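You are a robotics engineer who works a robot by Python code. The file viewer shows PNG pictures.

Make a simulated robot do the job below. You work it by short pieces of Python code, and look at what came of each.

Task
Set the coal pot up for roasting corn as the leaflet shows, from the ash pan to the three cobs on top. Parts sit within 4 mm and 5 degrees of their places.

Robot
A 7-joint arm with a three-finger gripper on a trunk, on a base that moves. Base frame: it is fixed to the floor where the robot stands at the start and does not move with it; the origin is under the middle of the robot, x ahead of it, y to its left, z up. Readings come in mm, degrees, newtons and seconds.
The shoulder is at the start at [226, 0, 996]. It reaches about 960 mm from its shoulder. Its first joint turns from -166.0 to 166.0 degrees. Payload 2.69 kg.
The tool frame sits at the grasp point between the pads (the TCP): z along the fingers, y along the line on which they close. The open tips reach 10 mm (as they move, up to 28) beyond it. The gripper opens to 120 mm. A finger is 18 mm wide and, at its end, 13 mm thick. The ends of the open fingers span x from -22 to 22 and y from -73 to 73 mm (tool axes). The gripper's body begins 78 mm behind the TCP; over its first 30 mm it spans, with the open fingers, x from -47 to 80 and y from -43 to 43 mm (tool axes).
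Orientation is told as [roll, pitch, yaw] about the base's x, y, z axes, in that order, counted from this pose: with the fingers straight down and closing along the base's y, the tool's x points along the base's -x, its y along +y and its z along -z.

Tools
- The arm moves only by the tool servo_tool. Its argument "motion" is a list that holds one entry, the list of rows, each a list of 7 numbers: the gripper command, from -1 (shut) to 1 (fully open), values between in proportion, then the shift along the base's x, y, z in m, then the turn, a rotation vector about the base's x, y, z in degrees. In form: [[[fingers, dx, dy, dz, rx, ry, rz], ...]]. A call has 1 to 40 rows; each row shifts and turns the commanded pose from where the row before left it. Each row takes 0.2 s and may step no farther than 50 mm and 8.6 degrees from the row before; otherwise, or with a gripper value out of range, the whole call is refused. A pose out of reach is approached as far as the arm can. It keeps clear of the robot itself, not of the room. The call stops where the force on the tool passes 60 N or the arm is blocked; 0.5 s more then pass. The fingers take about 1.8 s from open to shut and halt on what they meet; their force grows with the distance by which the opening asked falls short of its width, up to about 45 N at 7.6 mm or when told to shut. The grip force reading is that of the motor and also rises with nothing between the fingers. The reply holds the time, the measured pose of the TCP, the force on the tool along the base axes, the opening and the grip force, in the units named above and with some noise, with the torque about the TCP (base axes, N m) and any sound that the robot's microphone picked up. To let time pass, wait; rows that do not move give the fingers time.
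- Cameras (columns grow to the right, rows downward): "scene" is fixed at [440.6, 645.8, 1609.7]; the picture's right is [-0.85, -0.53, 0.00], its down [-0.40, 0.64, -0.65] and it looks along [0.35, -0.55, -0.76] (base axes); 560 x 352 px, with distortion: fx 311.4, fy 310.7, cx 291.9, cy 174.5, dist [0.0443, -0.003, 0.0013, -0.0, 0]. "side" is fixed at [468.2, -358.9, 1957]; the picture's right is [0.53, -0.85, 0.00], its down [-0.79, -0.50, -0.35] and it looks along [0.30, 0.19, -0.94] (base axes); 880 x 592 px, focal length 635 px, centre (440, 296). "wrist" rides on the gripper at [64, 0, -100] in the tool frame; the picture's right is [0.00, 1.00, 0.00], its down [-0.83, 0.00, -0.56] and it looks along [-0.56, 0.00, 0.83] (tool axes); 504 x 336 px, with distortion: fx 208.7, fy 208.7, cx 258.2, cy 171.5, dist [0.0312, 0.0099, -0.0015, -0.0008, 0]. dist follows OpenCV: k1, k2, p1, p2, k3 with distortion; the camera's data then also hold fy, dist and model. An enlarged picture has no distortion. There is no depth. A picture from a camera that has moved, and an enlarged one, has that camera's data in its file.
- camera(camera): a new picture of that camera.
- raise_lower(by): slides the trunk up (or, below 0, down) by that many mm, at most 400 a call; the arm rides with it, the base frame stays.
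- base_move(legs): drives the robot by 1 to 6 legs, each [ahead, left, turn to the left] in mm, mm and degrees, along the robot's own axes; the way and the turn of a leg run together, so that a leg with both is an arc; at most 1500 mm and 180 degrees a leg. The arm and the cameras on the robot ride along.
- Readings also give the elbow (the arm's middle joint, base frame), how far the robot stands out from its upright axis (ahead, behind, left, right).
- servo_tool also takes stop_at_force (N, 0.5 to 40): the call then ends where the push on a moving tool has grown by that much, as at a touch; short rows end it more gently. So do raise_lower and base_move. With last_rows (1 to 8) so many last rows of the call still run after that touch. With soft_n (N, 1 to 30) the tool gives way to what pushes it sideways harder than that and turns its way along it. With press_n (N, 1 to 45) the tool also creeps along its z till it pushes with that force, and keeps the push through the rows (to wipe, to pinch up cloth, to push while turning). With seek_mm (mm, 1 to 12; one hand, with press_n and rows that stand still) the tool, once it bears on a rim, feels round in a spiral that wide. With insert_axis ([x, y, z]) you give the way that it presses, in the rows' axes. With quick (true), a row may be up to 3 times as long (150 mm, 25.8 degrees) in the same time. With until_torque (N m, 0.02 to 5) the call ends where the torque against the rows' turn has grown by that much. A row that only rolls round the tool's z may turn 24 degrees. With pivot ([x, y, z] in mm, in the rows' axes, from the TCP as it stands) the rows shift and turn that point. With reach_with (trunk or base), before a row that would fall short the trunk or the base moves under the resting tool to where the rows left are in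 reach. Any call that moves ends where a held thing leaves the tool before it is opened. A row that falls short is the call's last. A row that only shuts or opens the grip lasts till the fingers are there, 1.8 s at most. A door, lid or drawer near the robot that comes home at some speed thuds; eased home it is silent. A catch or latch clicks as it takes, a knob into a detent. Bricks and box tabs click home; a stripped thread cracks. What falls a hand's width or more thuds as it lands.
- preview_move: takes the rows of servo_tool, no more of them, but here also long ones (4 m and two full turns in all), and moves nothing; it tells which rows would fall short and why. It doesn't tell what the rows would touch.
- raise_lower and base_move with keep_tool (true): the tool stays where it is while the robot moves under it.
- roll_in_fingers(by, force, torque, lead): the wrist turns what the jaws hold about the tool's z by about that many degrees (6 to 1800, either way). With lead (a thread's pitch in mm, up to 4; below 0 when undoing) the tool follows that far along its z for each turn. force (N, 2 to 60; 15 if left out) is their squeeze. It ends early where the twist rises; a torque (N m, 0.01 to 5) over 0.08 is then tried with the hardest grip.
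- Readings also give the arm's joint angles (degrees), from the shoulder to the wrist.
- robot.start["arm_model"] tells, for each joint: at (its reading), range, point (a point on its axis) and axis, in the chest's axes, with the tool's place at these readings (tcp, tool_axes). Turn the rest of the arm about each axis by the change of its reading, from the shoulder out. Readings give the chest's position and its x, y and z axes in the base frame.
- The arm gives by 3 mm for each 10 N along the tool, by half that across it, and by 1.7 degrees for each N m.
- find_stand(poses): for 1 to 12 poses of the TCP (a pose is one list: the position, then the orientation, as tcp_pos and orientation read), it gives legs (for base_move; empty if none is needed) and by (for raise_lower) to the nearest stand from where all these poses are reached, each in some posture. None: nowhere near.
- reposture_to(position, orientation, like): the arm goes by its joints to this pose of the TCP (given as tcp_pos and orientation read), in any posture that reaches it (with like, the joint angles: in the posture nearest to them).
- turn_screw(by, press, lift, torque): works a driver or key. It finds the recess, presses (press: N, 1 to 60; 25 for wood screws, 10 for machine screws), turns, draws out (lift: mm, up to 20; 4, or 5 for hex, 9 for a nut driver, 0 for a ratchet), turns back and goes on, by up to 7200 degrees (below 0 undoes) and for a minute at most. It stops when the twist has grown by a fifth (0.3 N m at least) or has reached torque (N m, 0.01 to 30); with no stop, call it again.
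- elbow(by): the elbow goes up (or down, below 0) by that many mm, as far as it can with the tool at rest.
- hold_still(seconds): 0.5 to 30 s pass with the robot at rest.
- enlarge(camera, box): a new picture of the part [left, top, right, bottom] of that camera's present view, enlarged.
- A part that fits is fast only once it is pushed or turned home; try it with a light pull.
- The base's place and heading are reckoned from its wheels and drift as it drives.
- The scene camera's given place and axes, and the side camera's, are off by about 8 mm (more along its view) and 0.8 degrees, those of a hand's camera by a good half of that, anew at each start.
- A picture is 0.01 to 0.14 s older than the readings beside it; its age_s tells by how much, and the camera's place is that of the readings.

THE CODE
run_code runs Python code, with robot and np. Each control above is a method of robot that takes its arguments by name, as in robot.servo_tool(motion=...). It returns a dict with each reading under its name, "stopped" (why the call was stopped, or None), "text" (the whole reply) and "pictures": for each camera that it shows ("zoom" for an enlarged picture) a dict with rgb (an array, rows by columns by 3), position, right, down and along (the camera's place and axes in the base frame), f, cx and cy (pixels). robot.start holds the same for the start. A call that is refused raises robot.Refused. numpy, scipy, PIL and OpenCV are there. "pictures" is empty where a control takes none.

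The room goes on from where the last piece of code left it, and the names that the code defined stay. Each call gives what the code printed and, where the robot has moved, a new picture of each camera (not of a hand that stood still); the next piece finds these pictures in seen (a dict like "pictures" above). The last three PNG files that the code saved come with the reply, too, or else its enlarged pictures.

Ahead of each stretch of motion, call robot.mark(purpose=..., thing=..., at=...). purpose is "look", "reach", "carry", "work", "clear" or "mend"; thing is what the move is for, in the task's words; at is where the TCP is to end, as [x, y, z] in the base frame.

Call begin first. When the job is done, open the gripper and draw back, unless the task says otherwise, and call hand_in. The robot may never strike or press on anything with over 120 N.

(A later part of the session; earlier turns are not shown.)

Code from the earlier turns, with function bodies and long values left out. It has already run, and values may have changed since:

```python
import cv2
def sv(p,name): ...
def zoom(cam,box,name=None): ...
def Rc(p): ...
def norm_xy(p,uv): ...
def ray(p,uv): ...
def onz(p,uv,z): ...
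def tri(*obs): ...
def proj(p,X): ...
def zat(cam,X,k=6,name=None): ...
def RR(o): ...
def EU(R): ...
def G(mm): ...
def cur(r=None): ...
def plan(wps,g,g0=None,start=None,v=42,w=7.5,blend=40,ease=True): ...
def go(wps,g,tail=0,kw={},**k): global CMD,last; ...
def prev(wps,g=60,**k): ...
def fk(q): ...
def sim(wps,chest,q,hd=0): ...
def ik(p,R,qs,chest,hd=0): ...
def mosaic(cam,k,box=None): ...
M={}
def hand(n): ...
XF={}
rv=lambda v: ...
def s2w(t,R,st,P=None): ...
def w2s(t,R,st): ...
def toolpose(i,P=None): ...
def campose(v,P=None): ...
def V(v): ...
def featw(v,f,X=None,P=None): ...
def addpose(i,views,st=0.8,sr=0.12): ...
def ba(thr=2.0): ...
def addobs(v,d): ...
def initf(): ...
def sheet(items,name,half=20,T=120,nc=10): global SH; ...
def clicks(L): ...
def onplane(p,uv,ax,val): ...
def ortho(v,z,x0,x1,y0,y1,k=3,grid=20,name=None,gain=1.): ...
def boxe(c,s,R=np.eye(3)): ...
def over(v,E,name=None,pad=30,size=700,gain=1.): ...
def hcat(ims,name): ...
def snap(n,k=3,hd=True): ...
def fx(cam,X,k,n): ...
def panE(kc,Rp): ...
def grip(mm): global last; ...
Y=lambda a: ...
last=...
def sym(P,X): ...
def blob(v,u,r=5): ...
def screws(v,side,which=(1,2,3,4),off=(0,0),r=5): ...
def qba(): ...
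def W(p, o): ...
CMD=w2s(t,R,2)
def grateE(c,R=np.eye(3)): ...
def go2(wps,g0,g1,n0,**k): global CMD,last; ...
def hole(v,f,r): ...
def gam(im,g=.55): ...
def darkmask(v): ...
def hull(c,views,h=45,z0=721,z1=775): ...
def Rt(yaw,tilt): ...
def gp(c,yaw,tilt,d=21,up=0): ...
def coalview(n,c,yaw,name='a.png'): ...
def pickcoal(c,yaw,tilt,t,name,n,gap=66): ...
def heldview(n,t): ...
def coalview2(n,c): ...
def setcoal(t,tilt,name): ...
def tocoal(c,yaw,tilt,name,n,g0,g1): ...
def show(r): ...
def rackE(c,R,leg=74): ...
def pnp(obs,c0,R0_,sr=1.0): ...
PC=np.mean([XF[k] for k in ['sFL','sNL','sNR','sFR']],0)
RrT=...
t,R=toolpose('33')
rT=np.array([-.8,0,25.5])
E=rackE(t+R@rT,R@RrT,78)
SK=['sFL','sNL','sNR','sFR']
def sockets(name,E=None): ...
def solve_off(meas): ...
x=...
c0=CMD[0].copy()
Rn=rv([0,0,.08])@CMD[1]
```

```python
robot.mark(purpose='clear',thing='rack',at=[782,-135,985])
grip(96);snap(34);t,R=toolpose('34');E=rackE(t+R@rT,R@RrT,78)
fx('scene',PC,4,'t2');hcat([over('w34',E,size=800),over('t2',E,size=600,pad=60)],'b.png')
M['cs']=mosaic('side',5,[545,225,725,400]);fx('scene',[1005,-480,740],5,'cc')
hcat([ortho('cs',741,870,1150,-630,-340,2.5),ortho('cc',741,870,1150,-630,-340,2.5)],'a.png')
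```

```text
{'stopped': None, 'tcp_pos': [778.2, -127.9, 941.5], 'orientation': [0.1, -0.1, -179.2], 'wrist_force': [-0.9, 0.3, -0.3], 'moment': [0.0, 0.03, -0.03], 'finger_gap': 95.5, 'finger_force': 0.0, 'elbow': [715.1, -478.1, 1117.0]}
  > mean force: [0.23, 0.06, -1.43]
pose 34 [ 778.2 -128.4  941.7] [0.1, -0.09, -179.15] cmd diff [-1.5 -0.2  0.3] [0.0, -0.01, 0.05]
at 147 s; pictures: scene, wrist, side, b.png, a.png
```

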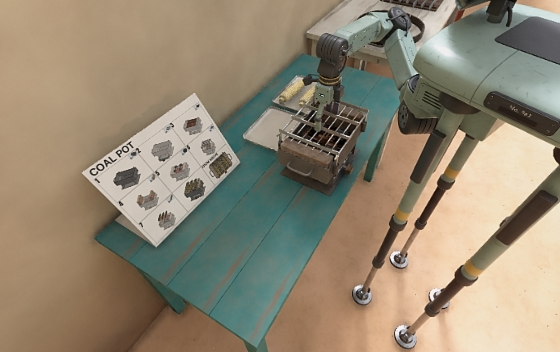

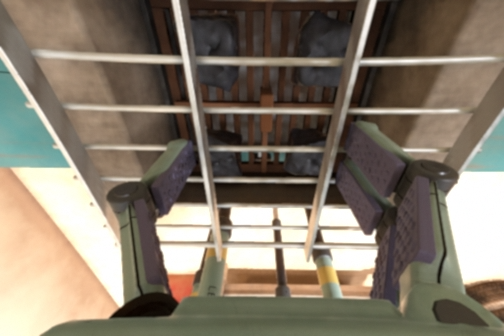

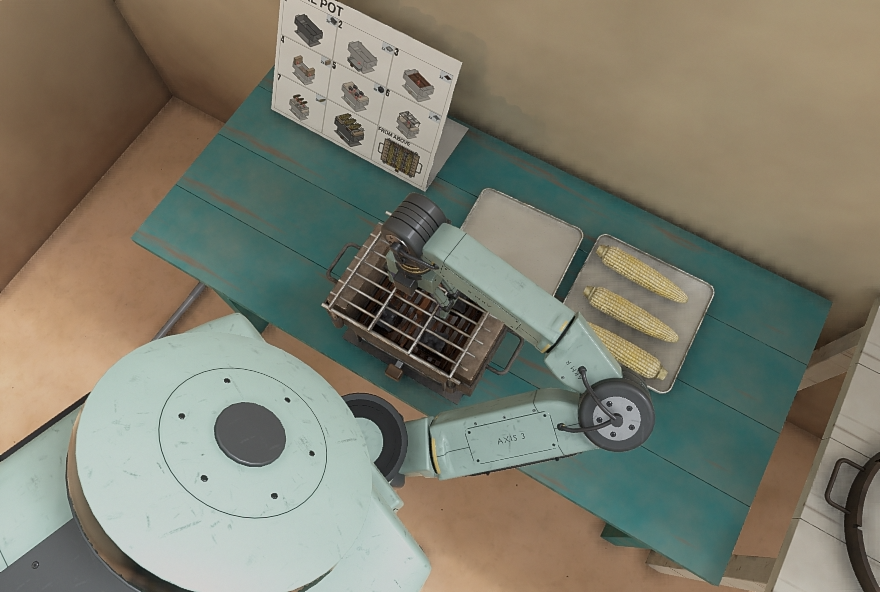

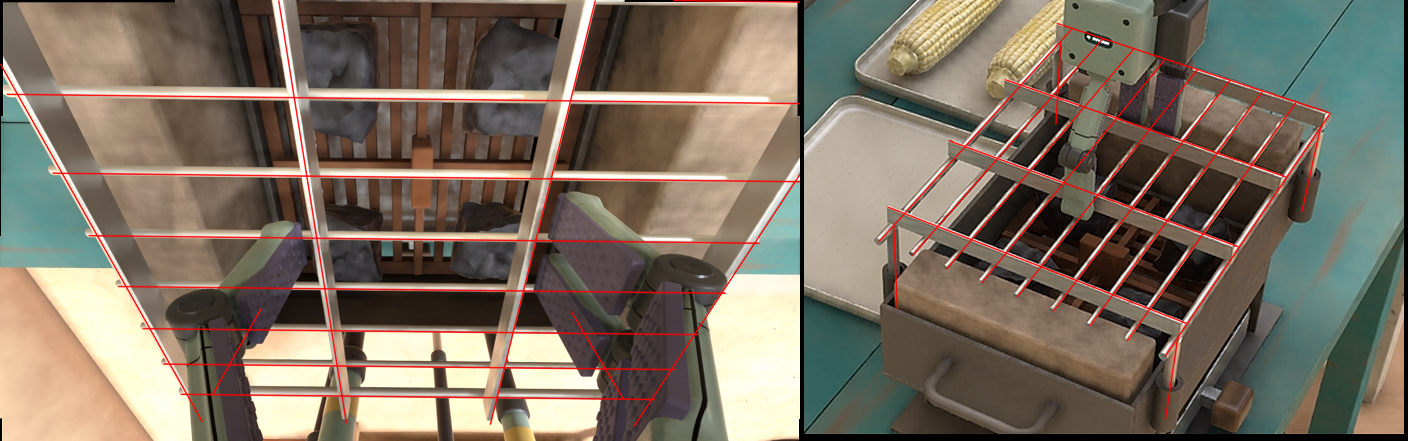

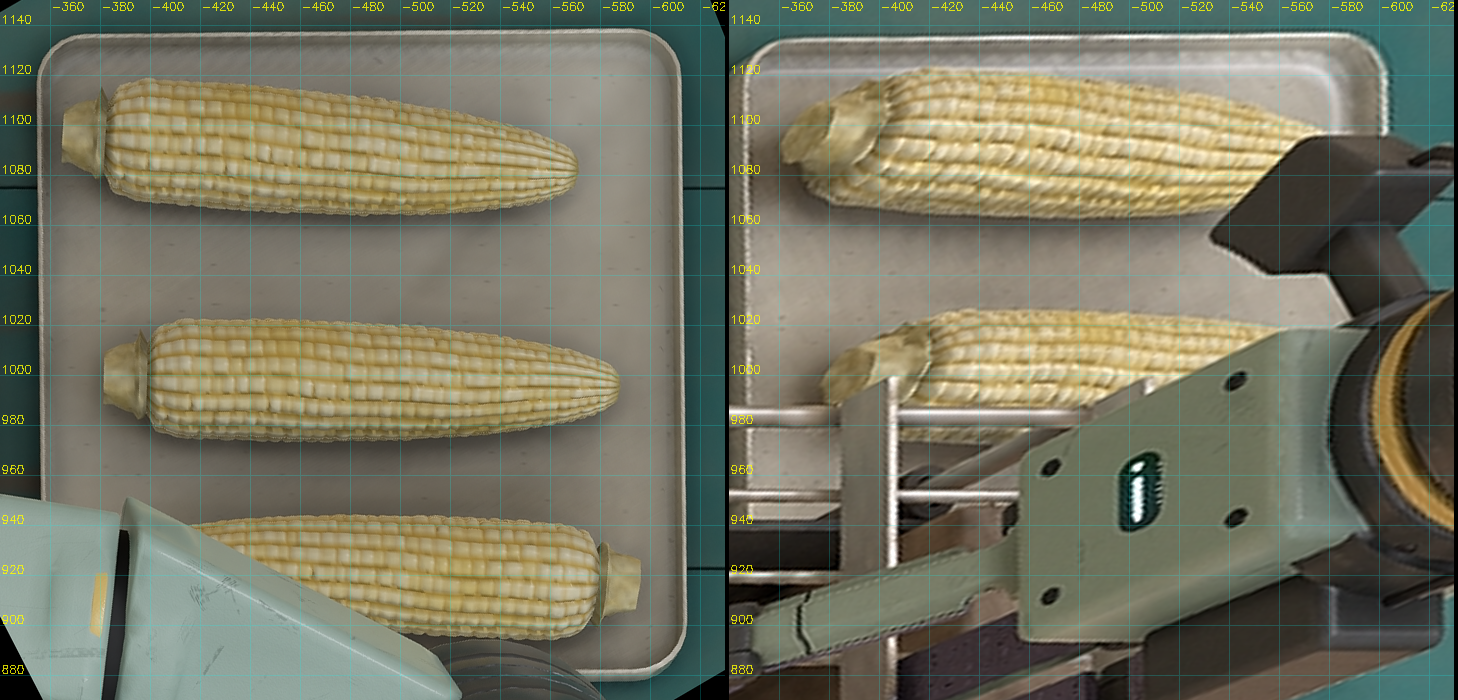

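```python
hcat([ortho('side1',742,880,1140,-620,-350,2.7,grid=10),ortho('scene1',742,880,1140,-620,-350,2.7,grid=10)],'a.png')
im=ortho('side1',742,880,1140,-620,-350,4,grid=0).astype(int);m=((im[...,0]-im[...,2])>38).astype(np.uint8);m=cv2.morphologyEx(m,cv2.MORPH_CLOSE,np.ones((9,9)))
n,lab=cv2.connectedComponents(m)
for i in range(1,n):
    r_,c_=np.nonzero(lab==i)
    if len(r_)<5000:continue
    x=1140-r_/4;y=-350-c_/4;ys=np.arange(y.min()+3,y.max()-2,10)
    mid=[(x[abs(y-a)<1].max()+x[abs(y-a)<1].min())/2 for a in ys];wd=[np.ptp(x[abs(y-a)<1]) for a in ys]
    k,b=np.polyfit(ys,mid,1);yc=(y.min()+y.max())/2
    print('y',y.min(),y.max(),'mid',k*yc+b,yc,'slope deg',np.degrees(np.arctan(k)),'com y',np.average(ys,weights=np.array(wd)**2));print(np.array(wd))
```

```text
y -571.0 -364.75 mid 1088.77066896645 -467.875 slope deg 4.010652025662757 com y -459.16430938251153
[16.2 24.8 30.5 35.  38.5 41.5 43.2 44.8 46.5 47.2 48.  48.5 49.5 50.  49.5 48.8 48.5 48.2 43.  30.  21.2]
y -587.5 -381.25 mid 997.5801082251087 -484.375 slope deg 1.2498914301211506 com y -475.49153555899613
[15.2 24.2 29.8 33.8 37.2 40.  41.5 43.  44.5 44.8 46.  45.8 46.2 47.5 45.5 47.  45.5 45.2 42.5 32.2 21.8]
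y -595.75 -388.25 mid 921.1464556277052 -492.0 slope deg 2.5468672490142503 com y -501.2993440088035
[21.2 28.5 39.5 46.  46.2 46.8 47.  46.5 46.8 46.  44.  44.8 43.5 42.2 40.5 38.8 37.  33.2 29.5 24.8 17. ]
at 147 s; pictures: a.png
```

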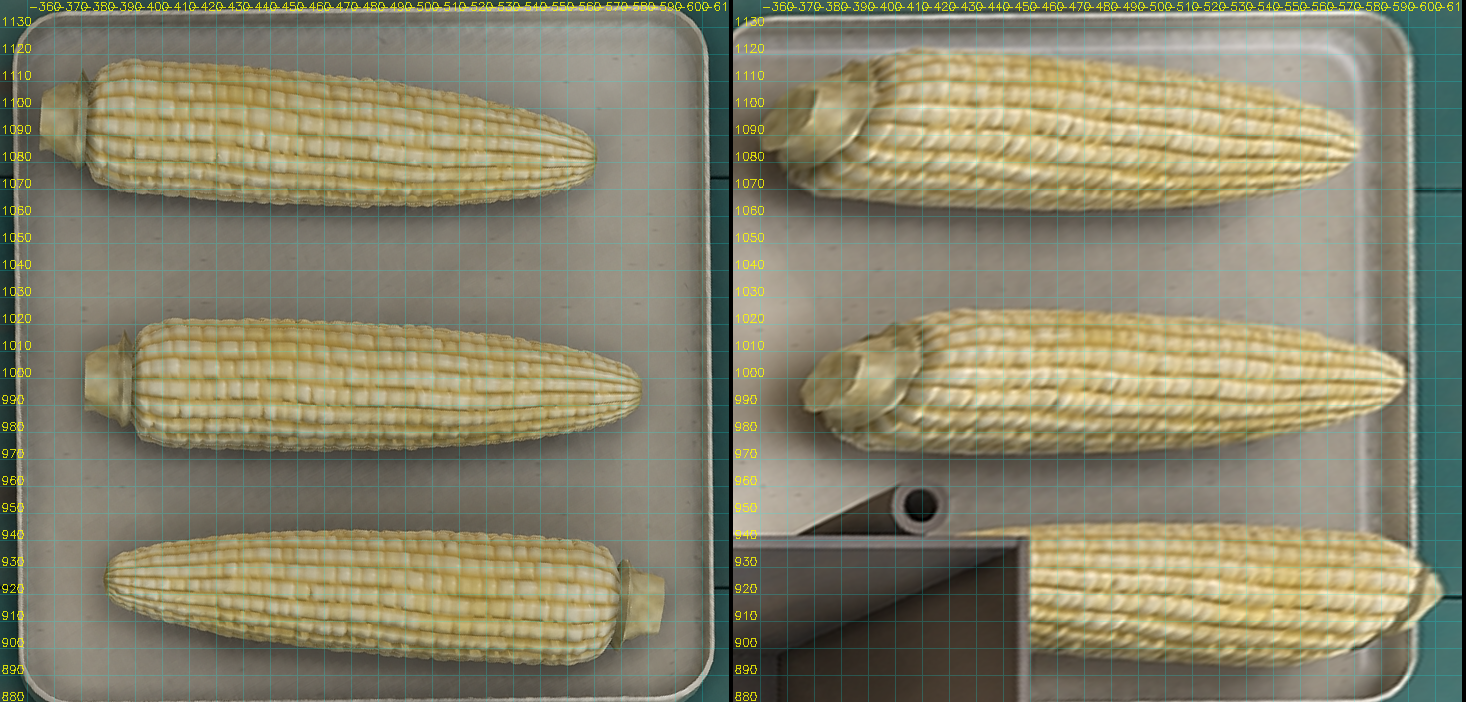

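```python
cN=np.array([919.7,-501,744.5]);yN=-92.55
robot.mark(purpose='reach',thing='first cob',at=list(gp(cN,yN,0)[0]))
go2([(CMD[0]+[0,0,45],None),W([860,-360,975],Y(-125)),gp(cN,yN,0,up=110),gp(cN,yN,0,up=50)],96,66,3,blend=40)
snap(35,hd=False)
def cobview(n,c,az,views=None,name='a.png'):
    ims=[]
    d=rv([0,0,az])@[1,0,0];nn=rv([0,0,az])@[0,1,0];m=np.array(c)+9*d
    hx,hy=(45,125) if abs(d[1])>.7 else (125,45)
    for v in views or ['w%d'%n]:
        im=ortho(v,c[2],m[0]-hx,m[0]+hx,m[1]-hy,m[1]+hy,3.4 if hx<100 else 2.8,grid=20);k=3.4 if hx<100 else 2.8
        q=np.array([a*d+b*nn for a,b in [(103,22),(103,-22),(-103,-22),(-103,22)]]);cv2.polylines(im,[np.int32(np.round(np.c_[(hy-q[:,1])*k,(hx-q[:,0])*k]))],True,(255,0,0),1)
        q=np.array([120*d,-120*d]);cv2.polylines(im,[np.int32(np.round(np.c_[(hy-q[:,1])*k,(hx-q[:,0])*k]))],False,(255,0,0),1);ims.append(im)
    sv(np.vstack(ims),name) if hx<100 else hcat(ims,name)
cobview(35,cN,yN+180,['w35','side1'])
fx('side',PC,4,'t1');hcat([gam(ortho('t1',915.7,650,895,-300,25,2.6),.7),gam(ortho('t1',847,650,895,-250,-25,2.6),.6)],'b.png')
```

```text
17 rows; cmd [ 931.8 -489.9  815.6] [ -0.    0.  -91.7]
{'stopped': None, 'tcp_pos': [929.8, -489.7, 816.4], 'orientation': [-0.1, 0.1, -92.0], 'wrist_force': [0.2, -0.8, -0.4], 'moment': [-0.04, 0.0, -0.01], 'finger_gap': 65.5, 'finger_force': 0.1, 'elbow': [576.6, -564.7, 1025.7]}
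pose 35 [ 929.8 -489.2  815.7] [-0.02, 0.12, -91.83] cmd diff [-2.   0.8  0.1] [0.12, 0.02, -0.15]
at 151 s; pictures: scene, wrist, side, a.png, b.png
```

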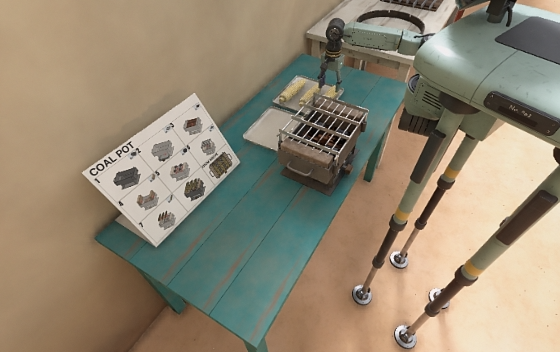

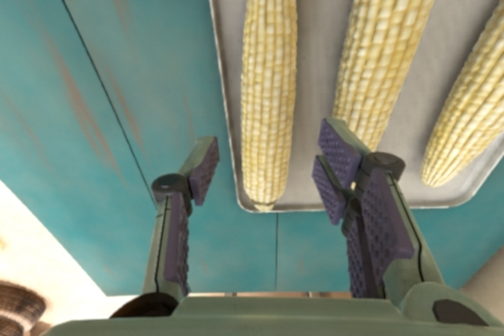

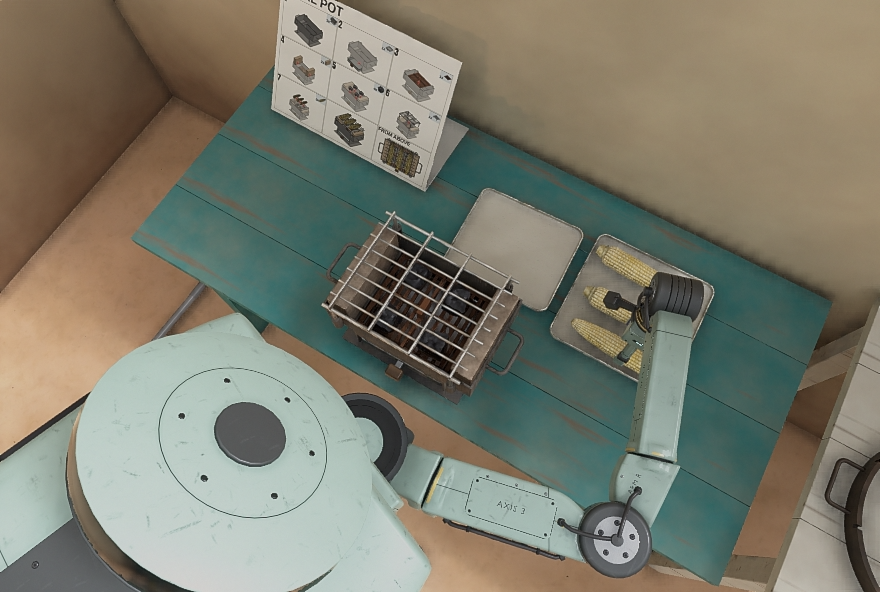

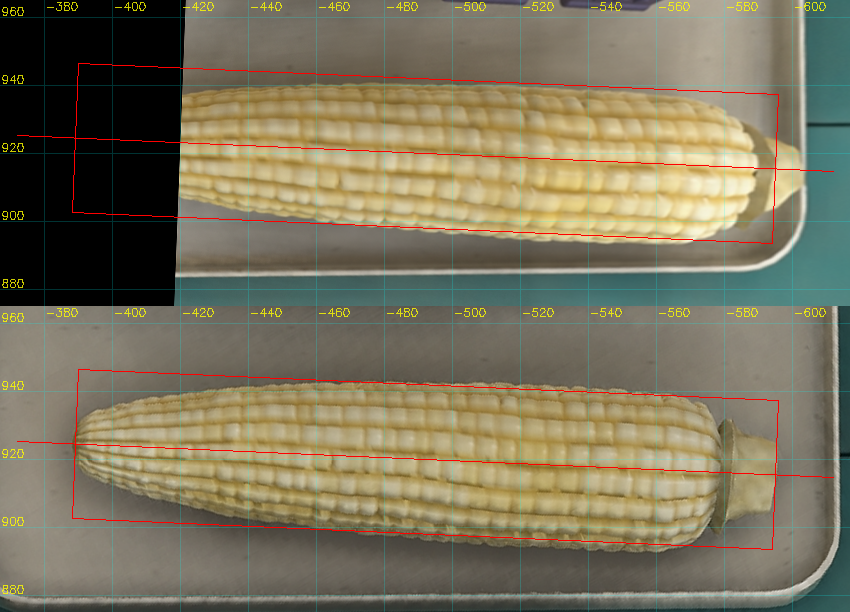

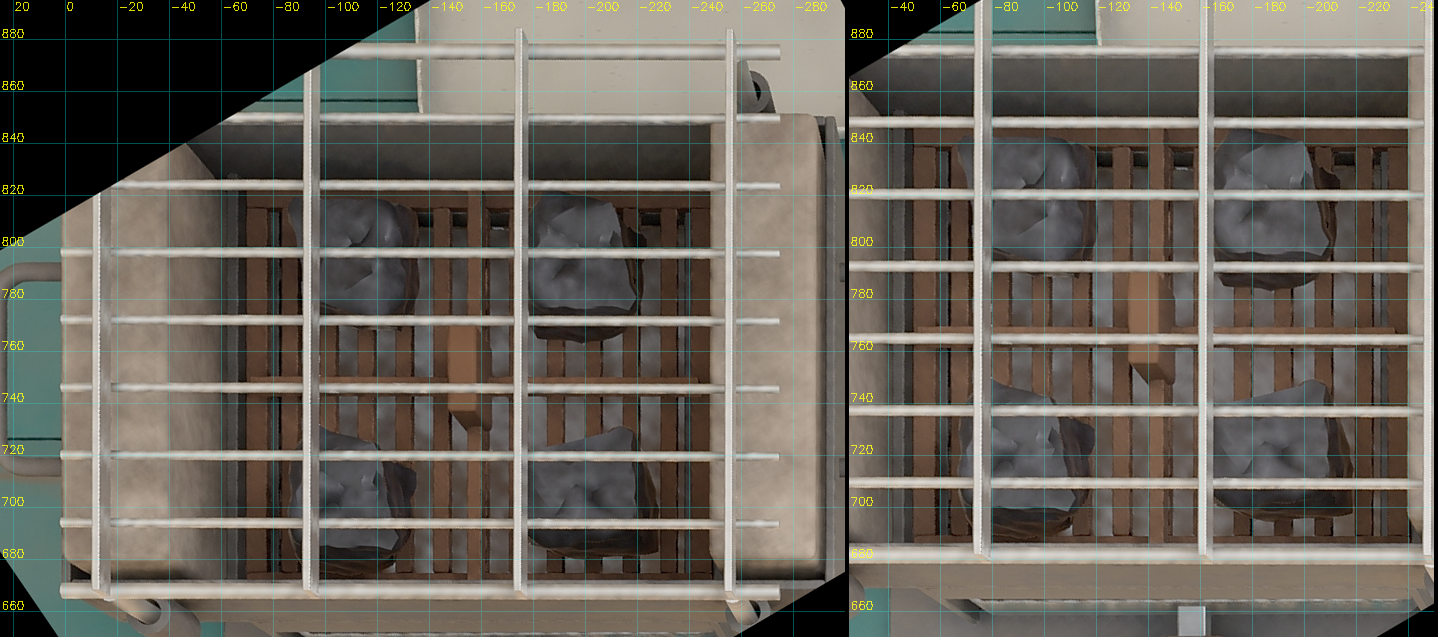

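```python
def pickcob(c,yaw,t,yt,name,n):
    go([gp(c,yaw,0)],58,v=25);grip(37.5)
    if not 38.5<last['finger_gap']<50: raise RuntimeError('grip')
    robot.mark(purpose='carry',thing=name,at=list(gp(t,yt,0)[0]))
    c=np.array(c,float);t=np.array(t,float);m=c+.3*(t-c);m[2]=t[2]
    go2([gp(c,yaw,0,up=110),gp(m,yaw+.33*(yt-yaw),0,up=62),gp(t,yt,0,up=58),gp(t,yt,0,up=14)],37.5,37.5,0,blend=45,v=38)
    snap(n);t0,R=toolpose(str(n));h=t0+21*R[:,2];print('held',h,'target',t,EU(R))
    fx('side',h,4,'t1');fx('scene',h,4,'t2');cobview(n,[t[0],t[1],h[2]],0,['w%d'%n,'t1','t2'])
tN=[762.7,-57.5,941]
pickcob([919.7,-501,743.5],yN,tN,-180,'first cob',36)
```

```text
4 rows; cmd [ 931.8 -489.9  764.6] [ -0.    0.  -91.7]
{'stopped': None, 'tcp_pos': [930.8, -489.9, 765.3], 'orientation': [-0.1, 0.1, -92.0], 'wrist_force': [0.0, -0.3, -0.2], 'moment': [0.01, 0.0, 0.03], 'finger_gap': 57.6, 'finger_force': 0.1, 'elbow': [578.1, -564.1, 1002.5]}
{'stopped': None, 'tcp_pos': [928.9, -488.5, 767.2], 'orientation': [-0.1, 0.1, -92.0], 'wrist_force': [0.2, -0.3, 1.2], 'moment': [-0.01, 0.02, -0.01], 'finger_gap': 44.5, 'finger_force': 39.4, 'elbow': [577.4, -565.5, 1005.6]}
  > mean force: [-0.35, -0.07, -0.15]
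20 rows; cmd [768.  -48.9 976.1] [  -0.    -0.  -179.1]
{'stopped': None, 'tcp_pos': [765.7, -48.6, 977.1], 'orientation': [0.0, 0.3, -179.5], 'wrist_force': [1.3, -0.3, -2.4], 'moment': [0.0, -0.03, -0.01], 'finger_gap': 44.5, 'finger_force': 38.8, 'elbow': [759.6, -406.2, 1163.3]}
pose 36 [766.1 -49.4 976.6] [0.03, 0.34, -179.32] cmd diff [-1.9 -0.5  0.5] [-0.03, -0.34, -0.2]
held [760.9 -58.  955.5] target [762.7 -57.5 941. ] [  0.    0.3 179.8]
at 158 s; pictures: scene, wrist, side, a.png
```

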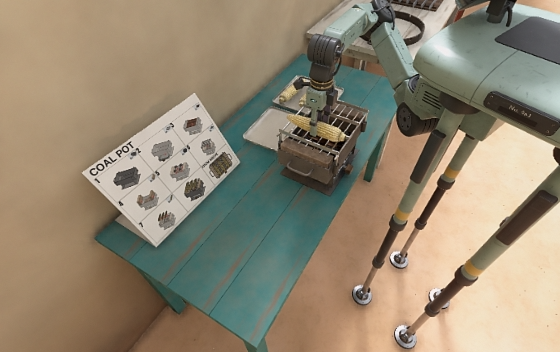

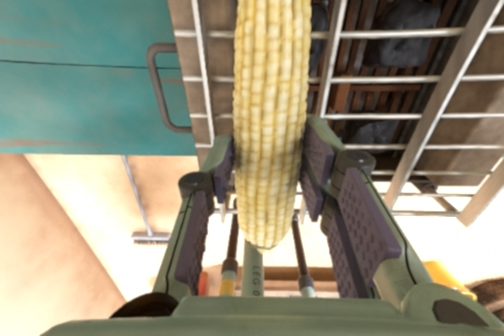

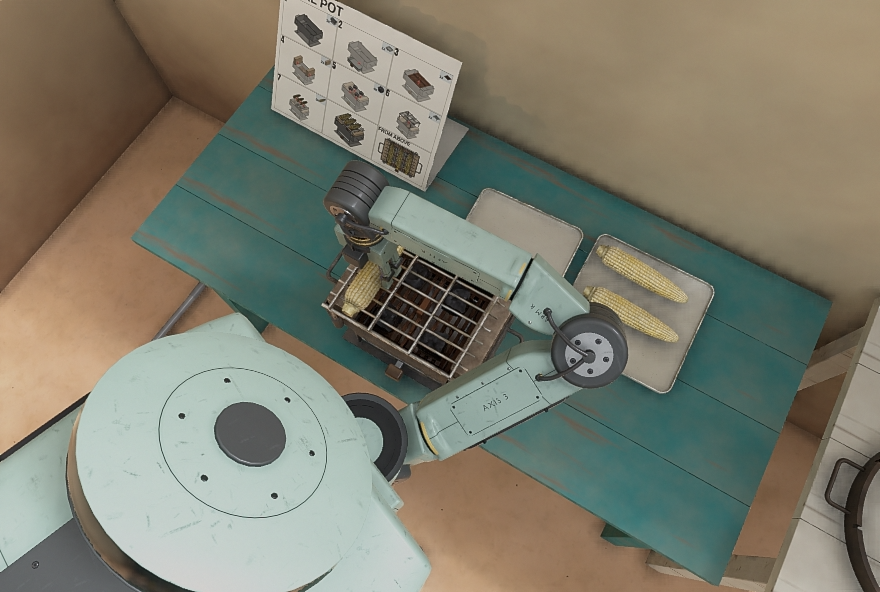

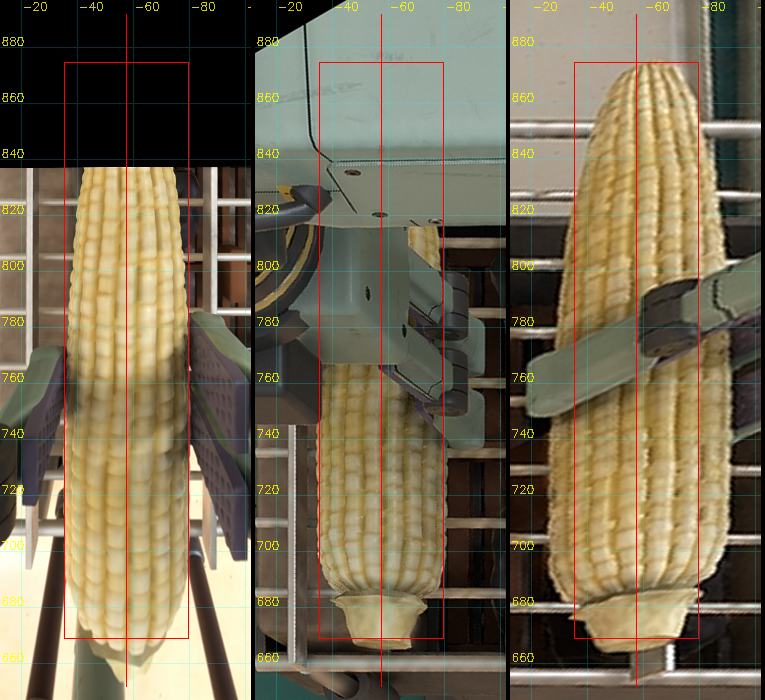

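```python
def setcob(dx,dy,name,dyaw=0):
    c0=CMD[0].copy();Rn=rv([0,0,dyaw])@CMD[1]
    go([(c0+[dx,dy,-7],Rn),(c0+[dx,dy,-20],Rn)],37.5,v=3.5,blend=2,ease=False,kw=dict(stop_at_force=2.5))
    robot.mark(purpose='clear',thing=name,at=list(CMD[0]+[0,0,45]));grip(54)
setcob(1.7,0,'first cob')
fx('side',tN,4,'t1');fx('scene',tN,4,'t2');snap(37,hd=False);cobview(37,[tN[0],tN[1],940],0,['w37','t1','t2'])
```

```text
6 rows; cmd [768.5 -49.  961. ] [   0.     0.3 -179.5]
{'stopped': "stopped in row 6: the force on the tool changed by as much as was asked; the commanded pose now lies on the row's line, as far along as the tool got", 'tcp_pos': [768.5, -49.0, 961.0], 'orientation': [0.0, 0.3, -179.5], 'wrist_force': [-0.3, 0.2, -2.5], 'moment': [0.0, 0.01, 0.01], 'finger_gap': 44.5, 'finger_force': 38.6, 'elbow': [761.2, -409.7, 1157.4]}
{'stopped': None, 'tcp_pos': [768.6, -48.9, 961.0], 'orientation': [0.0, 0.3, -179.5], 'wrist_force': [0.2, 0.2, 0.1], 'moment': [0.0, -0.01, 0.03], 'finger_gap': 53.7, 'finger_force': 0.1, 'elbow': [761.2, -409.7, 1157.4]}
  > mean force: [-0.08, -0.05, -0.63]
pose 37 [768.7 -48.6 960.9] [0.02, 0.34, -179.36] cmd diff [ 0.2  0.4 -0.1] [-0.02, -0.04, 0.14]
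at 160 s; pictures: scene, wrist, side, a.png
```

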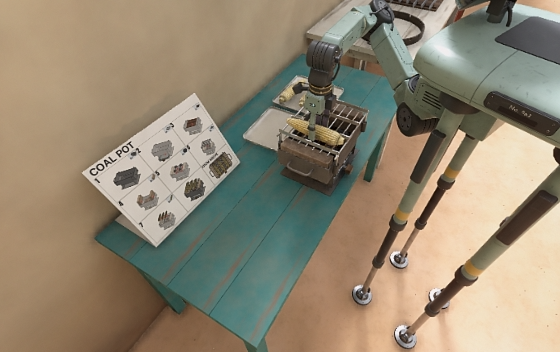

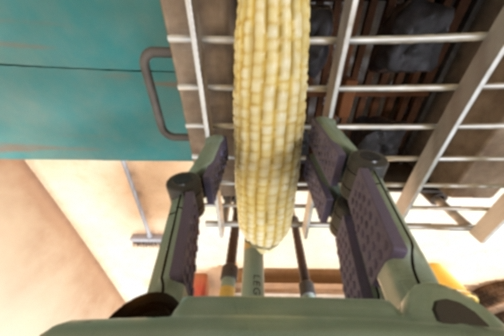

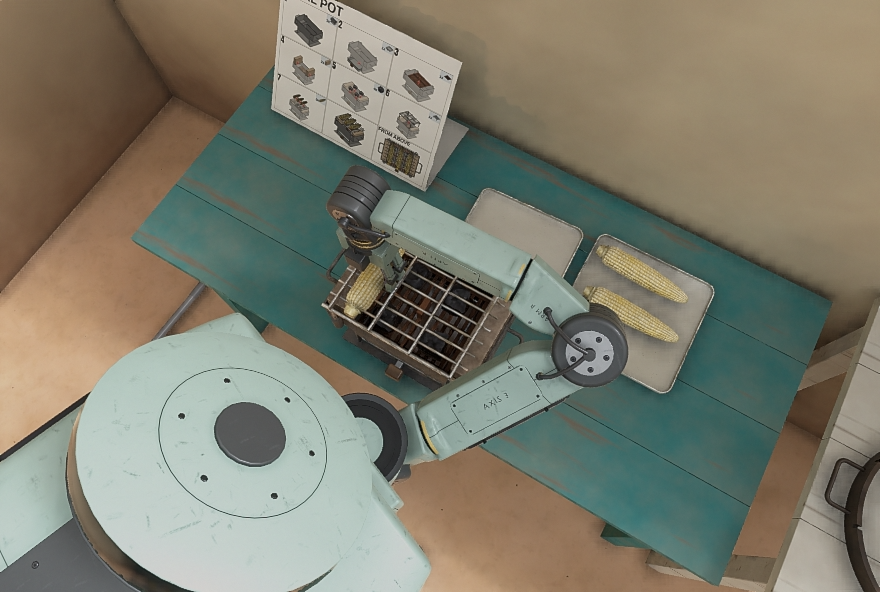

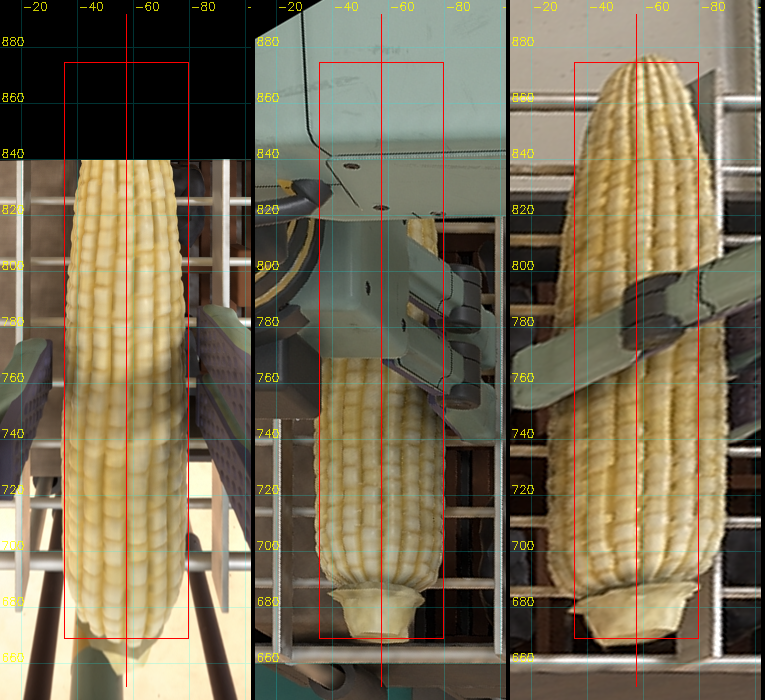

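```python
cM=np.array([996.5,-475.4,743.5]);yM=-91.25
robot.mark(purpose='reach',thing='second cob',at=list(gp(cM,yM,0)[0]))
go2([(CMD[0]+[0,0,62],None),W([915,-350,990],Y(-118)),gp(cM,yM,0,up=120),gp(cM,yM,0,up=50)],54,62,3,blend=28)
snap(38,hd=False);cobview(38,cM,yM,['w38','side1'])
fx('side',tN,4,'t1');fx('scene',tN,4,'t2');cobview(37,[tN[0],tN[1],940],0,['t1','t2'],'b.png')
```

```text
18 rows; cmd [1008.2 -463.2  814.6] [ -0.    0.  -90.4]
{'stopped': None, 'tcp_pos': [1008.4, -463.1, 814.8], 'orientation': [0.1, -0.2, -90.2], 'wrist_force': [0.2, -0.5, -0.6], 'moment': [0.03, 0.0, -0.02], 'finger_gap': 61.6, 'finger_force': 0.1, 'elbow': [654.8, -534.0, 1033.5]}
pose 38 [1008.2 -463.1  814.2] [0.2, -0.23, -90.09] cmd diff [ 0.   0.1 -0.4] [-0.24, -0.2, 0.28]
at 164 s; pictures: scene, wrist, side, a.png, b.png
```

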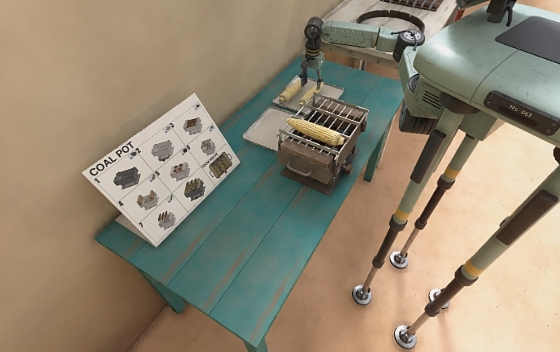

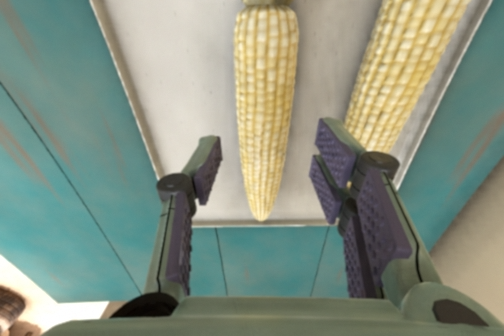

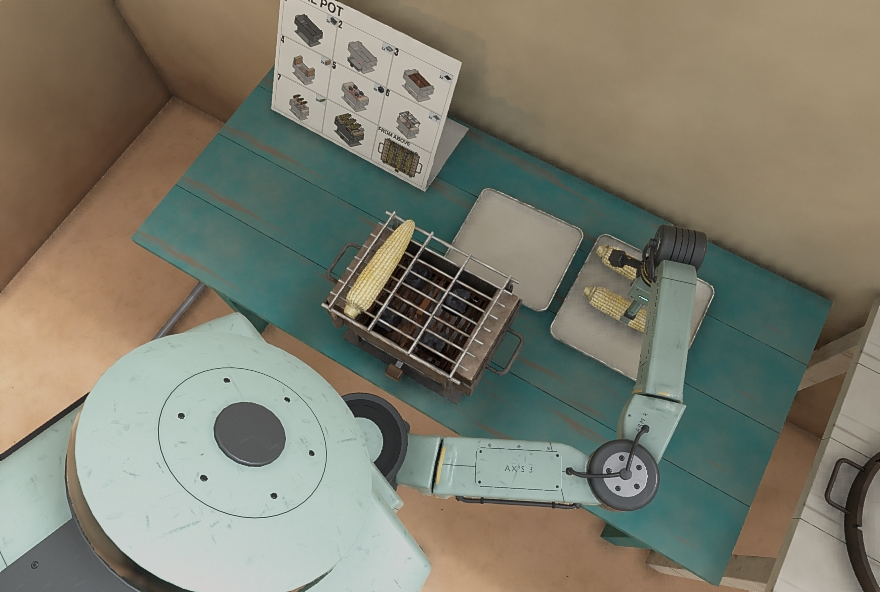

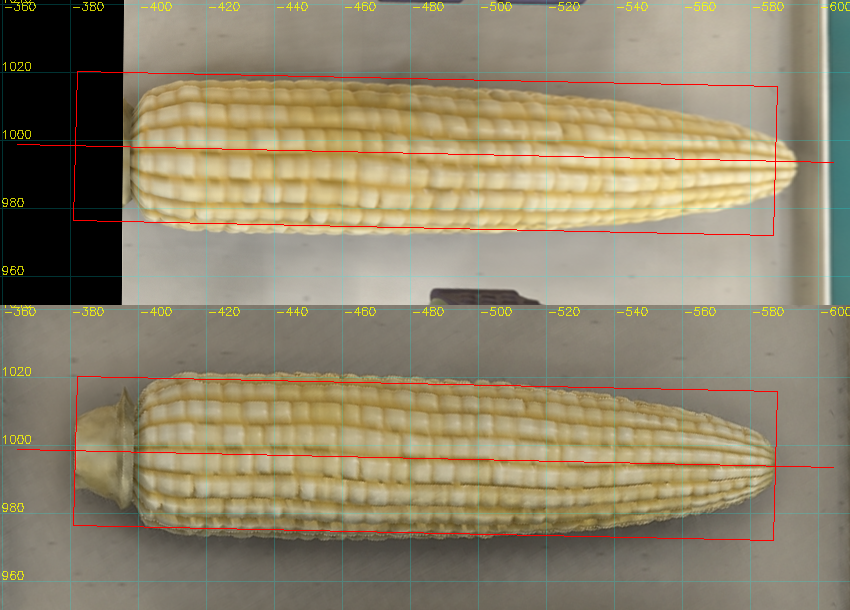

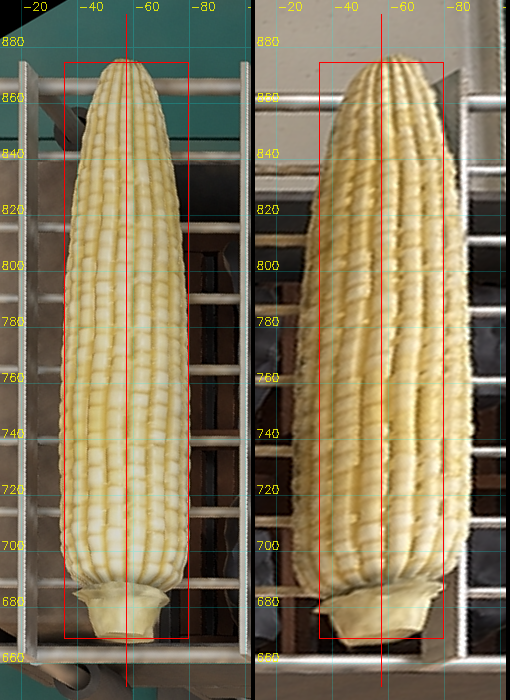

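```python
tM=[762.7,-137.5,940.5]
pickcob([995.5,-475.6,743.5],yM,tM,0,'second cob',39)
```

```text
4 rows; cmd [1007.2 -463.4  764.6] [ -0.    0.  -90.4]
{'stopped': None, 'tcp_pos': [1007.3, -463.8, 764.9], 'orientation': [0.1, -0.2, -90.2], 'wrist_force': [-0.1, 0.4, -0.2], 'moment': [-0.05, 0.04, -0.01], 'finger_gap': 57.5, 'finger_force': 0.1, 'elbow': [654.9, -537.4, 1007.8]}
{'stopped': None, 'tcp_pos': [1007.2, -463.8, 765.7], 'orientation': [0.1, -0.2, -90.2], 'wrist_force': [-0.8, -1.1, -0.8], 'moment': [-0.02, 0.01, 0.0], 'finger_gap': 44.4, 'finger_force': 34.9, 'elbow': [653.2, -539.8, 1007.6]}
  > mean force: [0.34, 0.26, 0.37]
20 rows; cmd [ 769.3 -128.9  975.6] [0.  0.  0.9]
{'stopped': None, 'tcp_pos': [769.2, -129.1, 975.8], 'orientation': [0.0, 0.0, 0.9], 'wrist_force': [-0.2, 0.0, -3.0], 'moment': [0.01, -0.01, -0.01], 'finger_gap': 44.4, 'finger_force': 34.4, 'elbow': [706.5, -478.2, 1131.1]}
pose 39 [ 768.6 -130.2  974.4] [0.06, 0.02, 0.97] cmd diff [-0.6 -1.3 -1.1] [0.06, 0.02, 0.09]
held [ 762.  -138.7  953.4] target [ 762.7 -137.5  940.5] [0.1 0.  0.1]
at 171 s; pictures: scene, wrist, side, a.png
```

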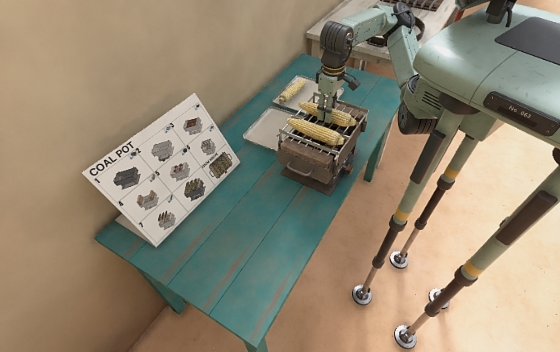

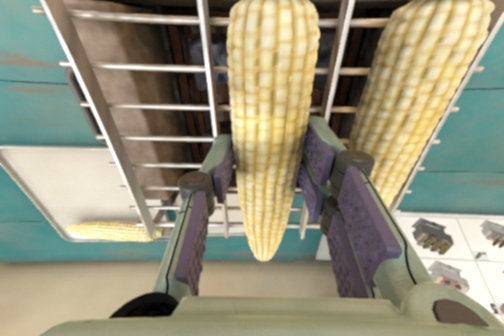

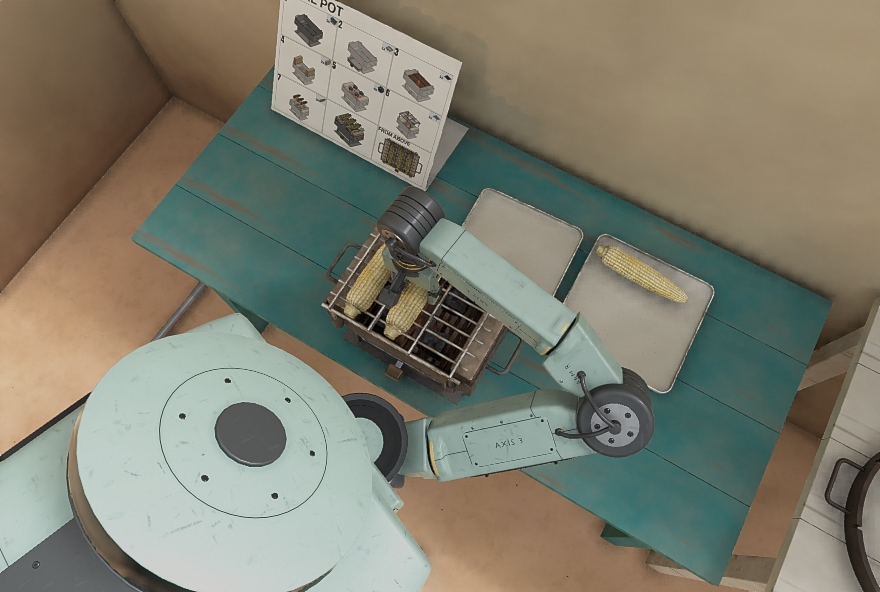

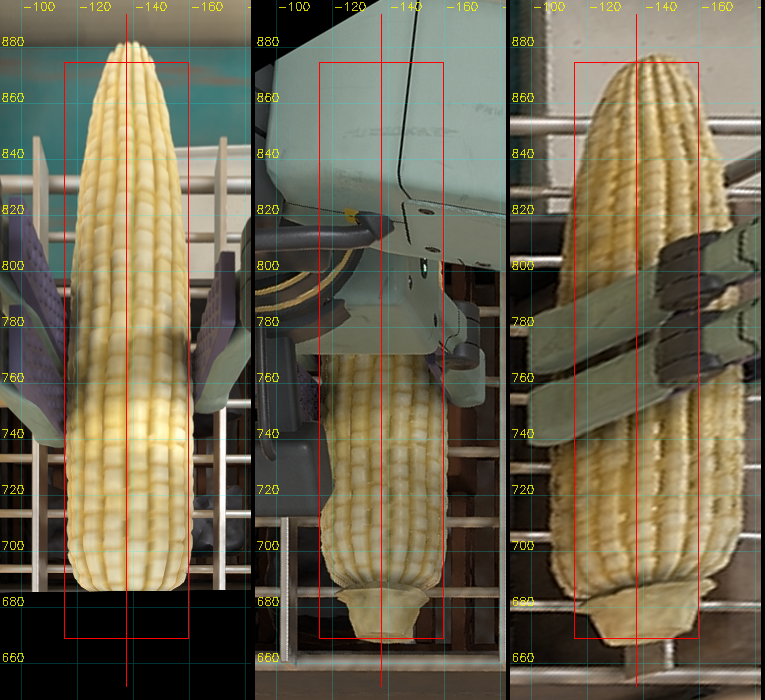

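```python
setcob(0,.6,'second cob')
cF=np.array([1087.2,-459,743.5]);yF=-94.0
robot.mark(purpose='reach',thing='third cob',at=list(gp(cF,yF,0)[0]))
go2([(CMD[0]+[0,0,62],None),W([990,-360,975],Y(-68)),gp(cF,yF,0,up=115),gp(cF,yF,0,up=50)],54,62,3,blend=28)
snap(40,hd=False);cobview(40,cF,yF,['w40','side1'])
fx('side',tM,4,'t1');fx('scene',tM,4,'t2');cobview(37,[tM[0],tM[1],940],0,['t1','t2'],'b.png')
```

```text
6 rows; cmd [ 769.2 -128.9  960.3] [0.  0.  0.9]
{'stopped': "stopped in row 6: the force on the tool changed by as much as was asked; the commanded pose now lies on the row's line, as far along as the tool got", 'tcp_pos': [769.2, -128.9, 960.3], 'orientation': [0.0, 0.0, 0.9], 'wrist_force': [0.5, 0.0, -3.0], 'moment': [-0.03, 0.0, -0.03], 'finger_gap': 44.4, 'finger_force': 35.0, 'elbow': [709.2, -477.9, 1124.6]}
{'stopped': None, 'tcp_pos': [769.3, -128.9, 960.3], 'orientation': [0.0, 0.0, 0.9], 'wrist_force': [0.2, 0.4, -0.6], 'moment': [-0.02, 0.03, 0.0], 'finger_gap': 53.7, 'finger_force': 0.2, 'elbow': [709.2, -477.9, 1124.6]}
  > mean force: [-0.01, -0.04, -1.13]
18 rows; cmd [1098.7 -445.4  814.6] [ -0.    0.  -93.1]
{'stopped': None, 'tcp_pos': [1098.2, -444.4, 814.4], 'orientation': [0.0, -0.2, -93.1], 'wrist_force': [0.4, 0.6, -0.6], 'moment': [0.02, 0.0, 0.04], 'finger_gap': 61.3, 'finger_force': 0.1, 'elbow': [737.1, -479.7, 1042.7]}
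pose 40 [1098.1 -444.3  814.3] [0.02, -0.19, -92.93] cmd diff [-0.5  1.  -0.3] [-0.2, -0.01, 0.19]
at 177 s; pictures: scene, wrist, side, a.png, b.png
```

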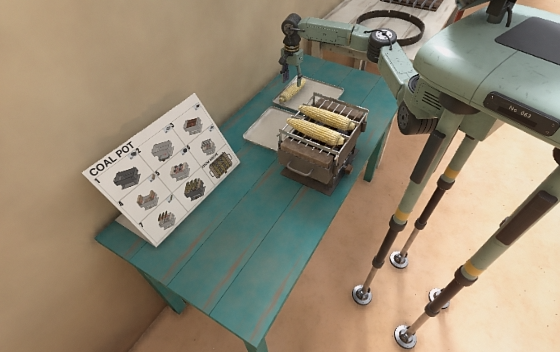

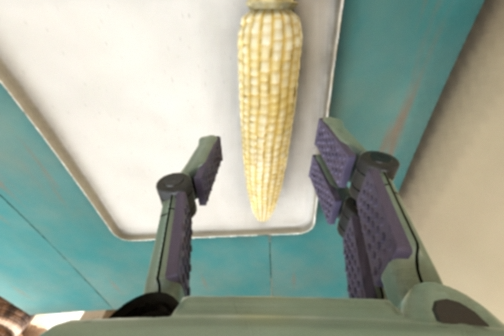

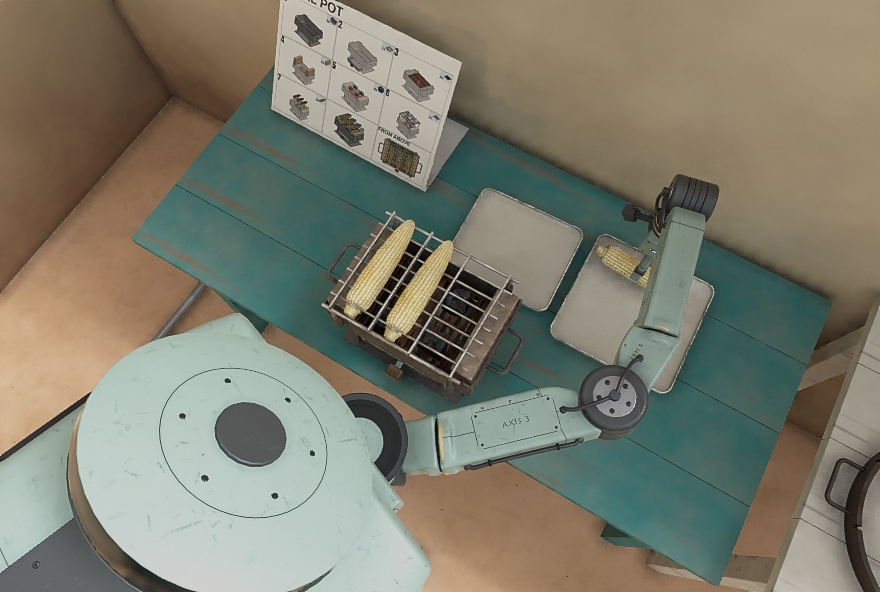

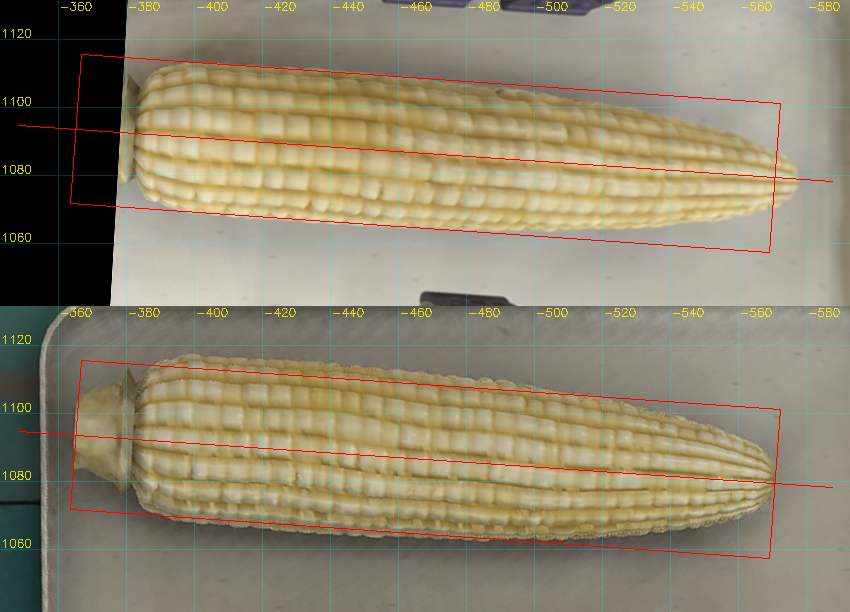

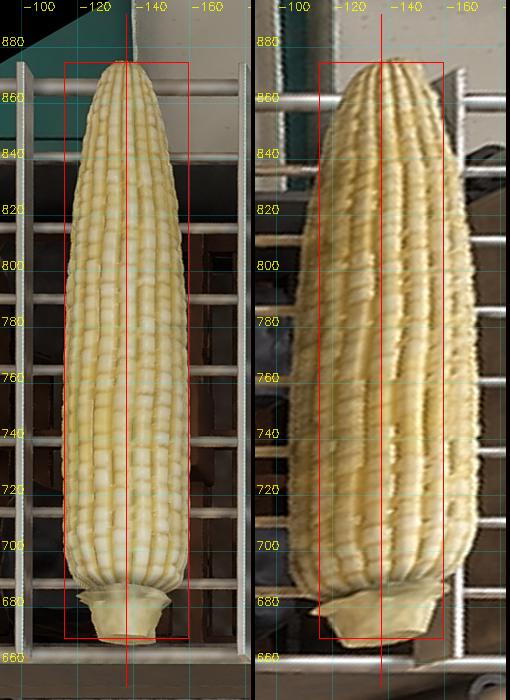

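```python
tF=[762.7,-217.3,940.5]
pickcob([1086.5,-459.5,743.5],yF,tF,0,'third cob',41)
```

```text
4 rows; cmd [1098.  -445.9  764.6] [ -0.    0.  -93.1]
{'stopped': None, 'tcp_pos': [1097.5, -443.6, 764.8], 'orientation': [-0.1, -0.2, -93.1], 'wrist_force': [-0.1, 0.5, -0.2], 'moment': [0.0, 0.0, -0.01], 'finger_gap': 57.8, 'finger_force': 0.0, 'elbow': [740.3, -484.3, 1019.8]}
{'stopped': None, 'tcp_pos': [1097.6, -443.5, 764.9], 'orientation': [0.0, -0.2, -93.1], 'wrist_force': [0.9, -0.7, 0.2], 'moment': [-0.01, -0.01, -0.03], 'finger_gap': 44.1, 'finger_force': 35.2, 'elbow': [740.3, -484.3, 1019.8]}
  > mean force: [0.21, 0.05, -0.06]
20 rows; cmd [ 770.5 -208.7  975.6] [0.  0.  0.9]
{'stopped': None, 'tcp_pos': [769.8, -208.7, 975.7], 'orientation': [0.1, 0.0, 1.0], 'wrist_force': [0.8, 0.2, -2.1], 'moment': [-0.04, -0.03, 0.01], 'finger_gap': 44.1, 'finger_force': 35.0, 'elbow': [622.5, -527.4, 1120.7]}
pose 41 [ 770.  -208.7  975.3] [0.1, -0.03, 1.04] cmd diff [-0.5 -0.1 -0.3] [0.1, -0.03, 0.16]
held [ 762.2 -217.3  954.2] target [ 762.7 -217.3  940.5] [ 0.1 -0.   0.2]
at 184 s; pictures: scene, wrist, side, a.png
```

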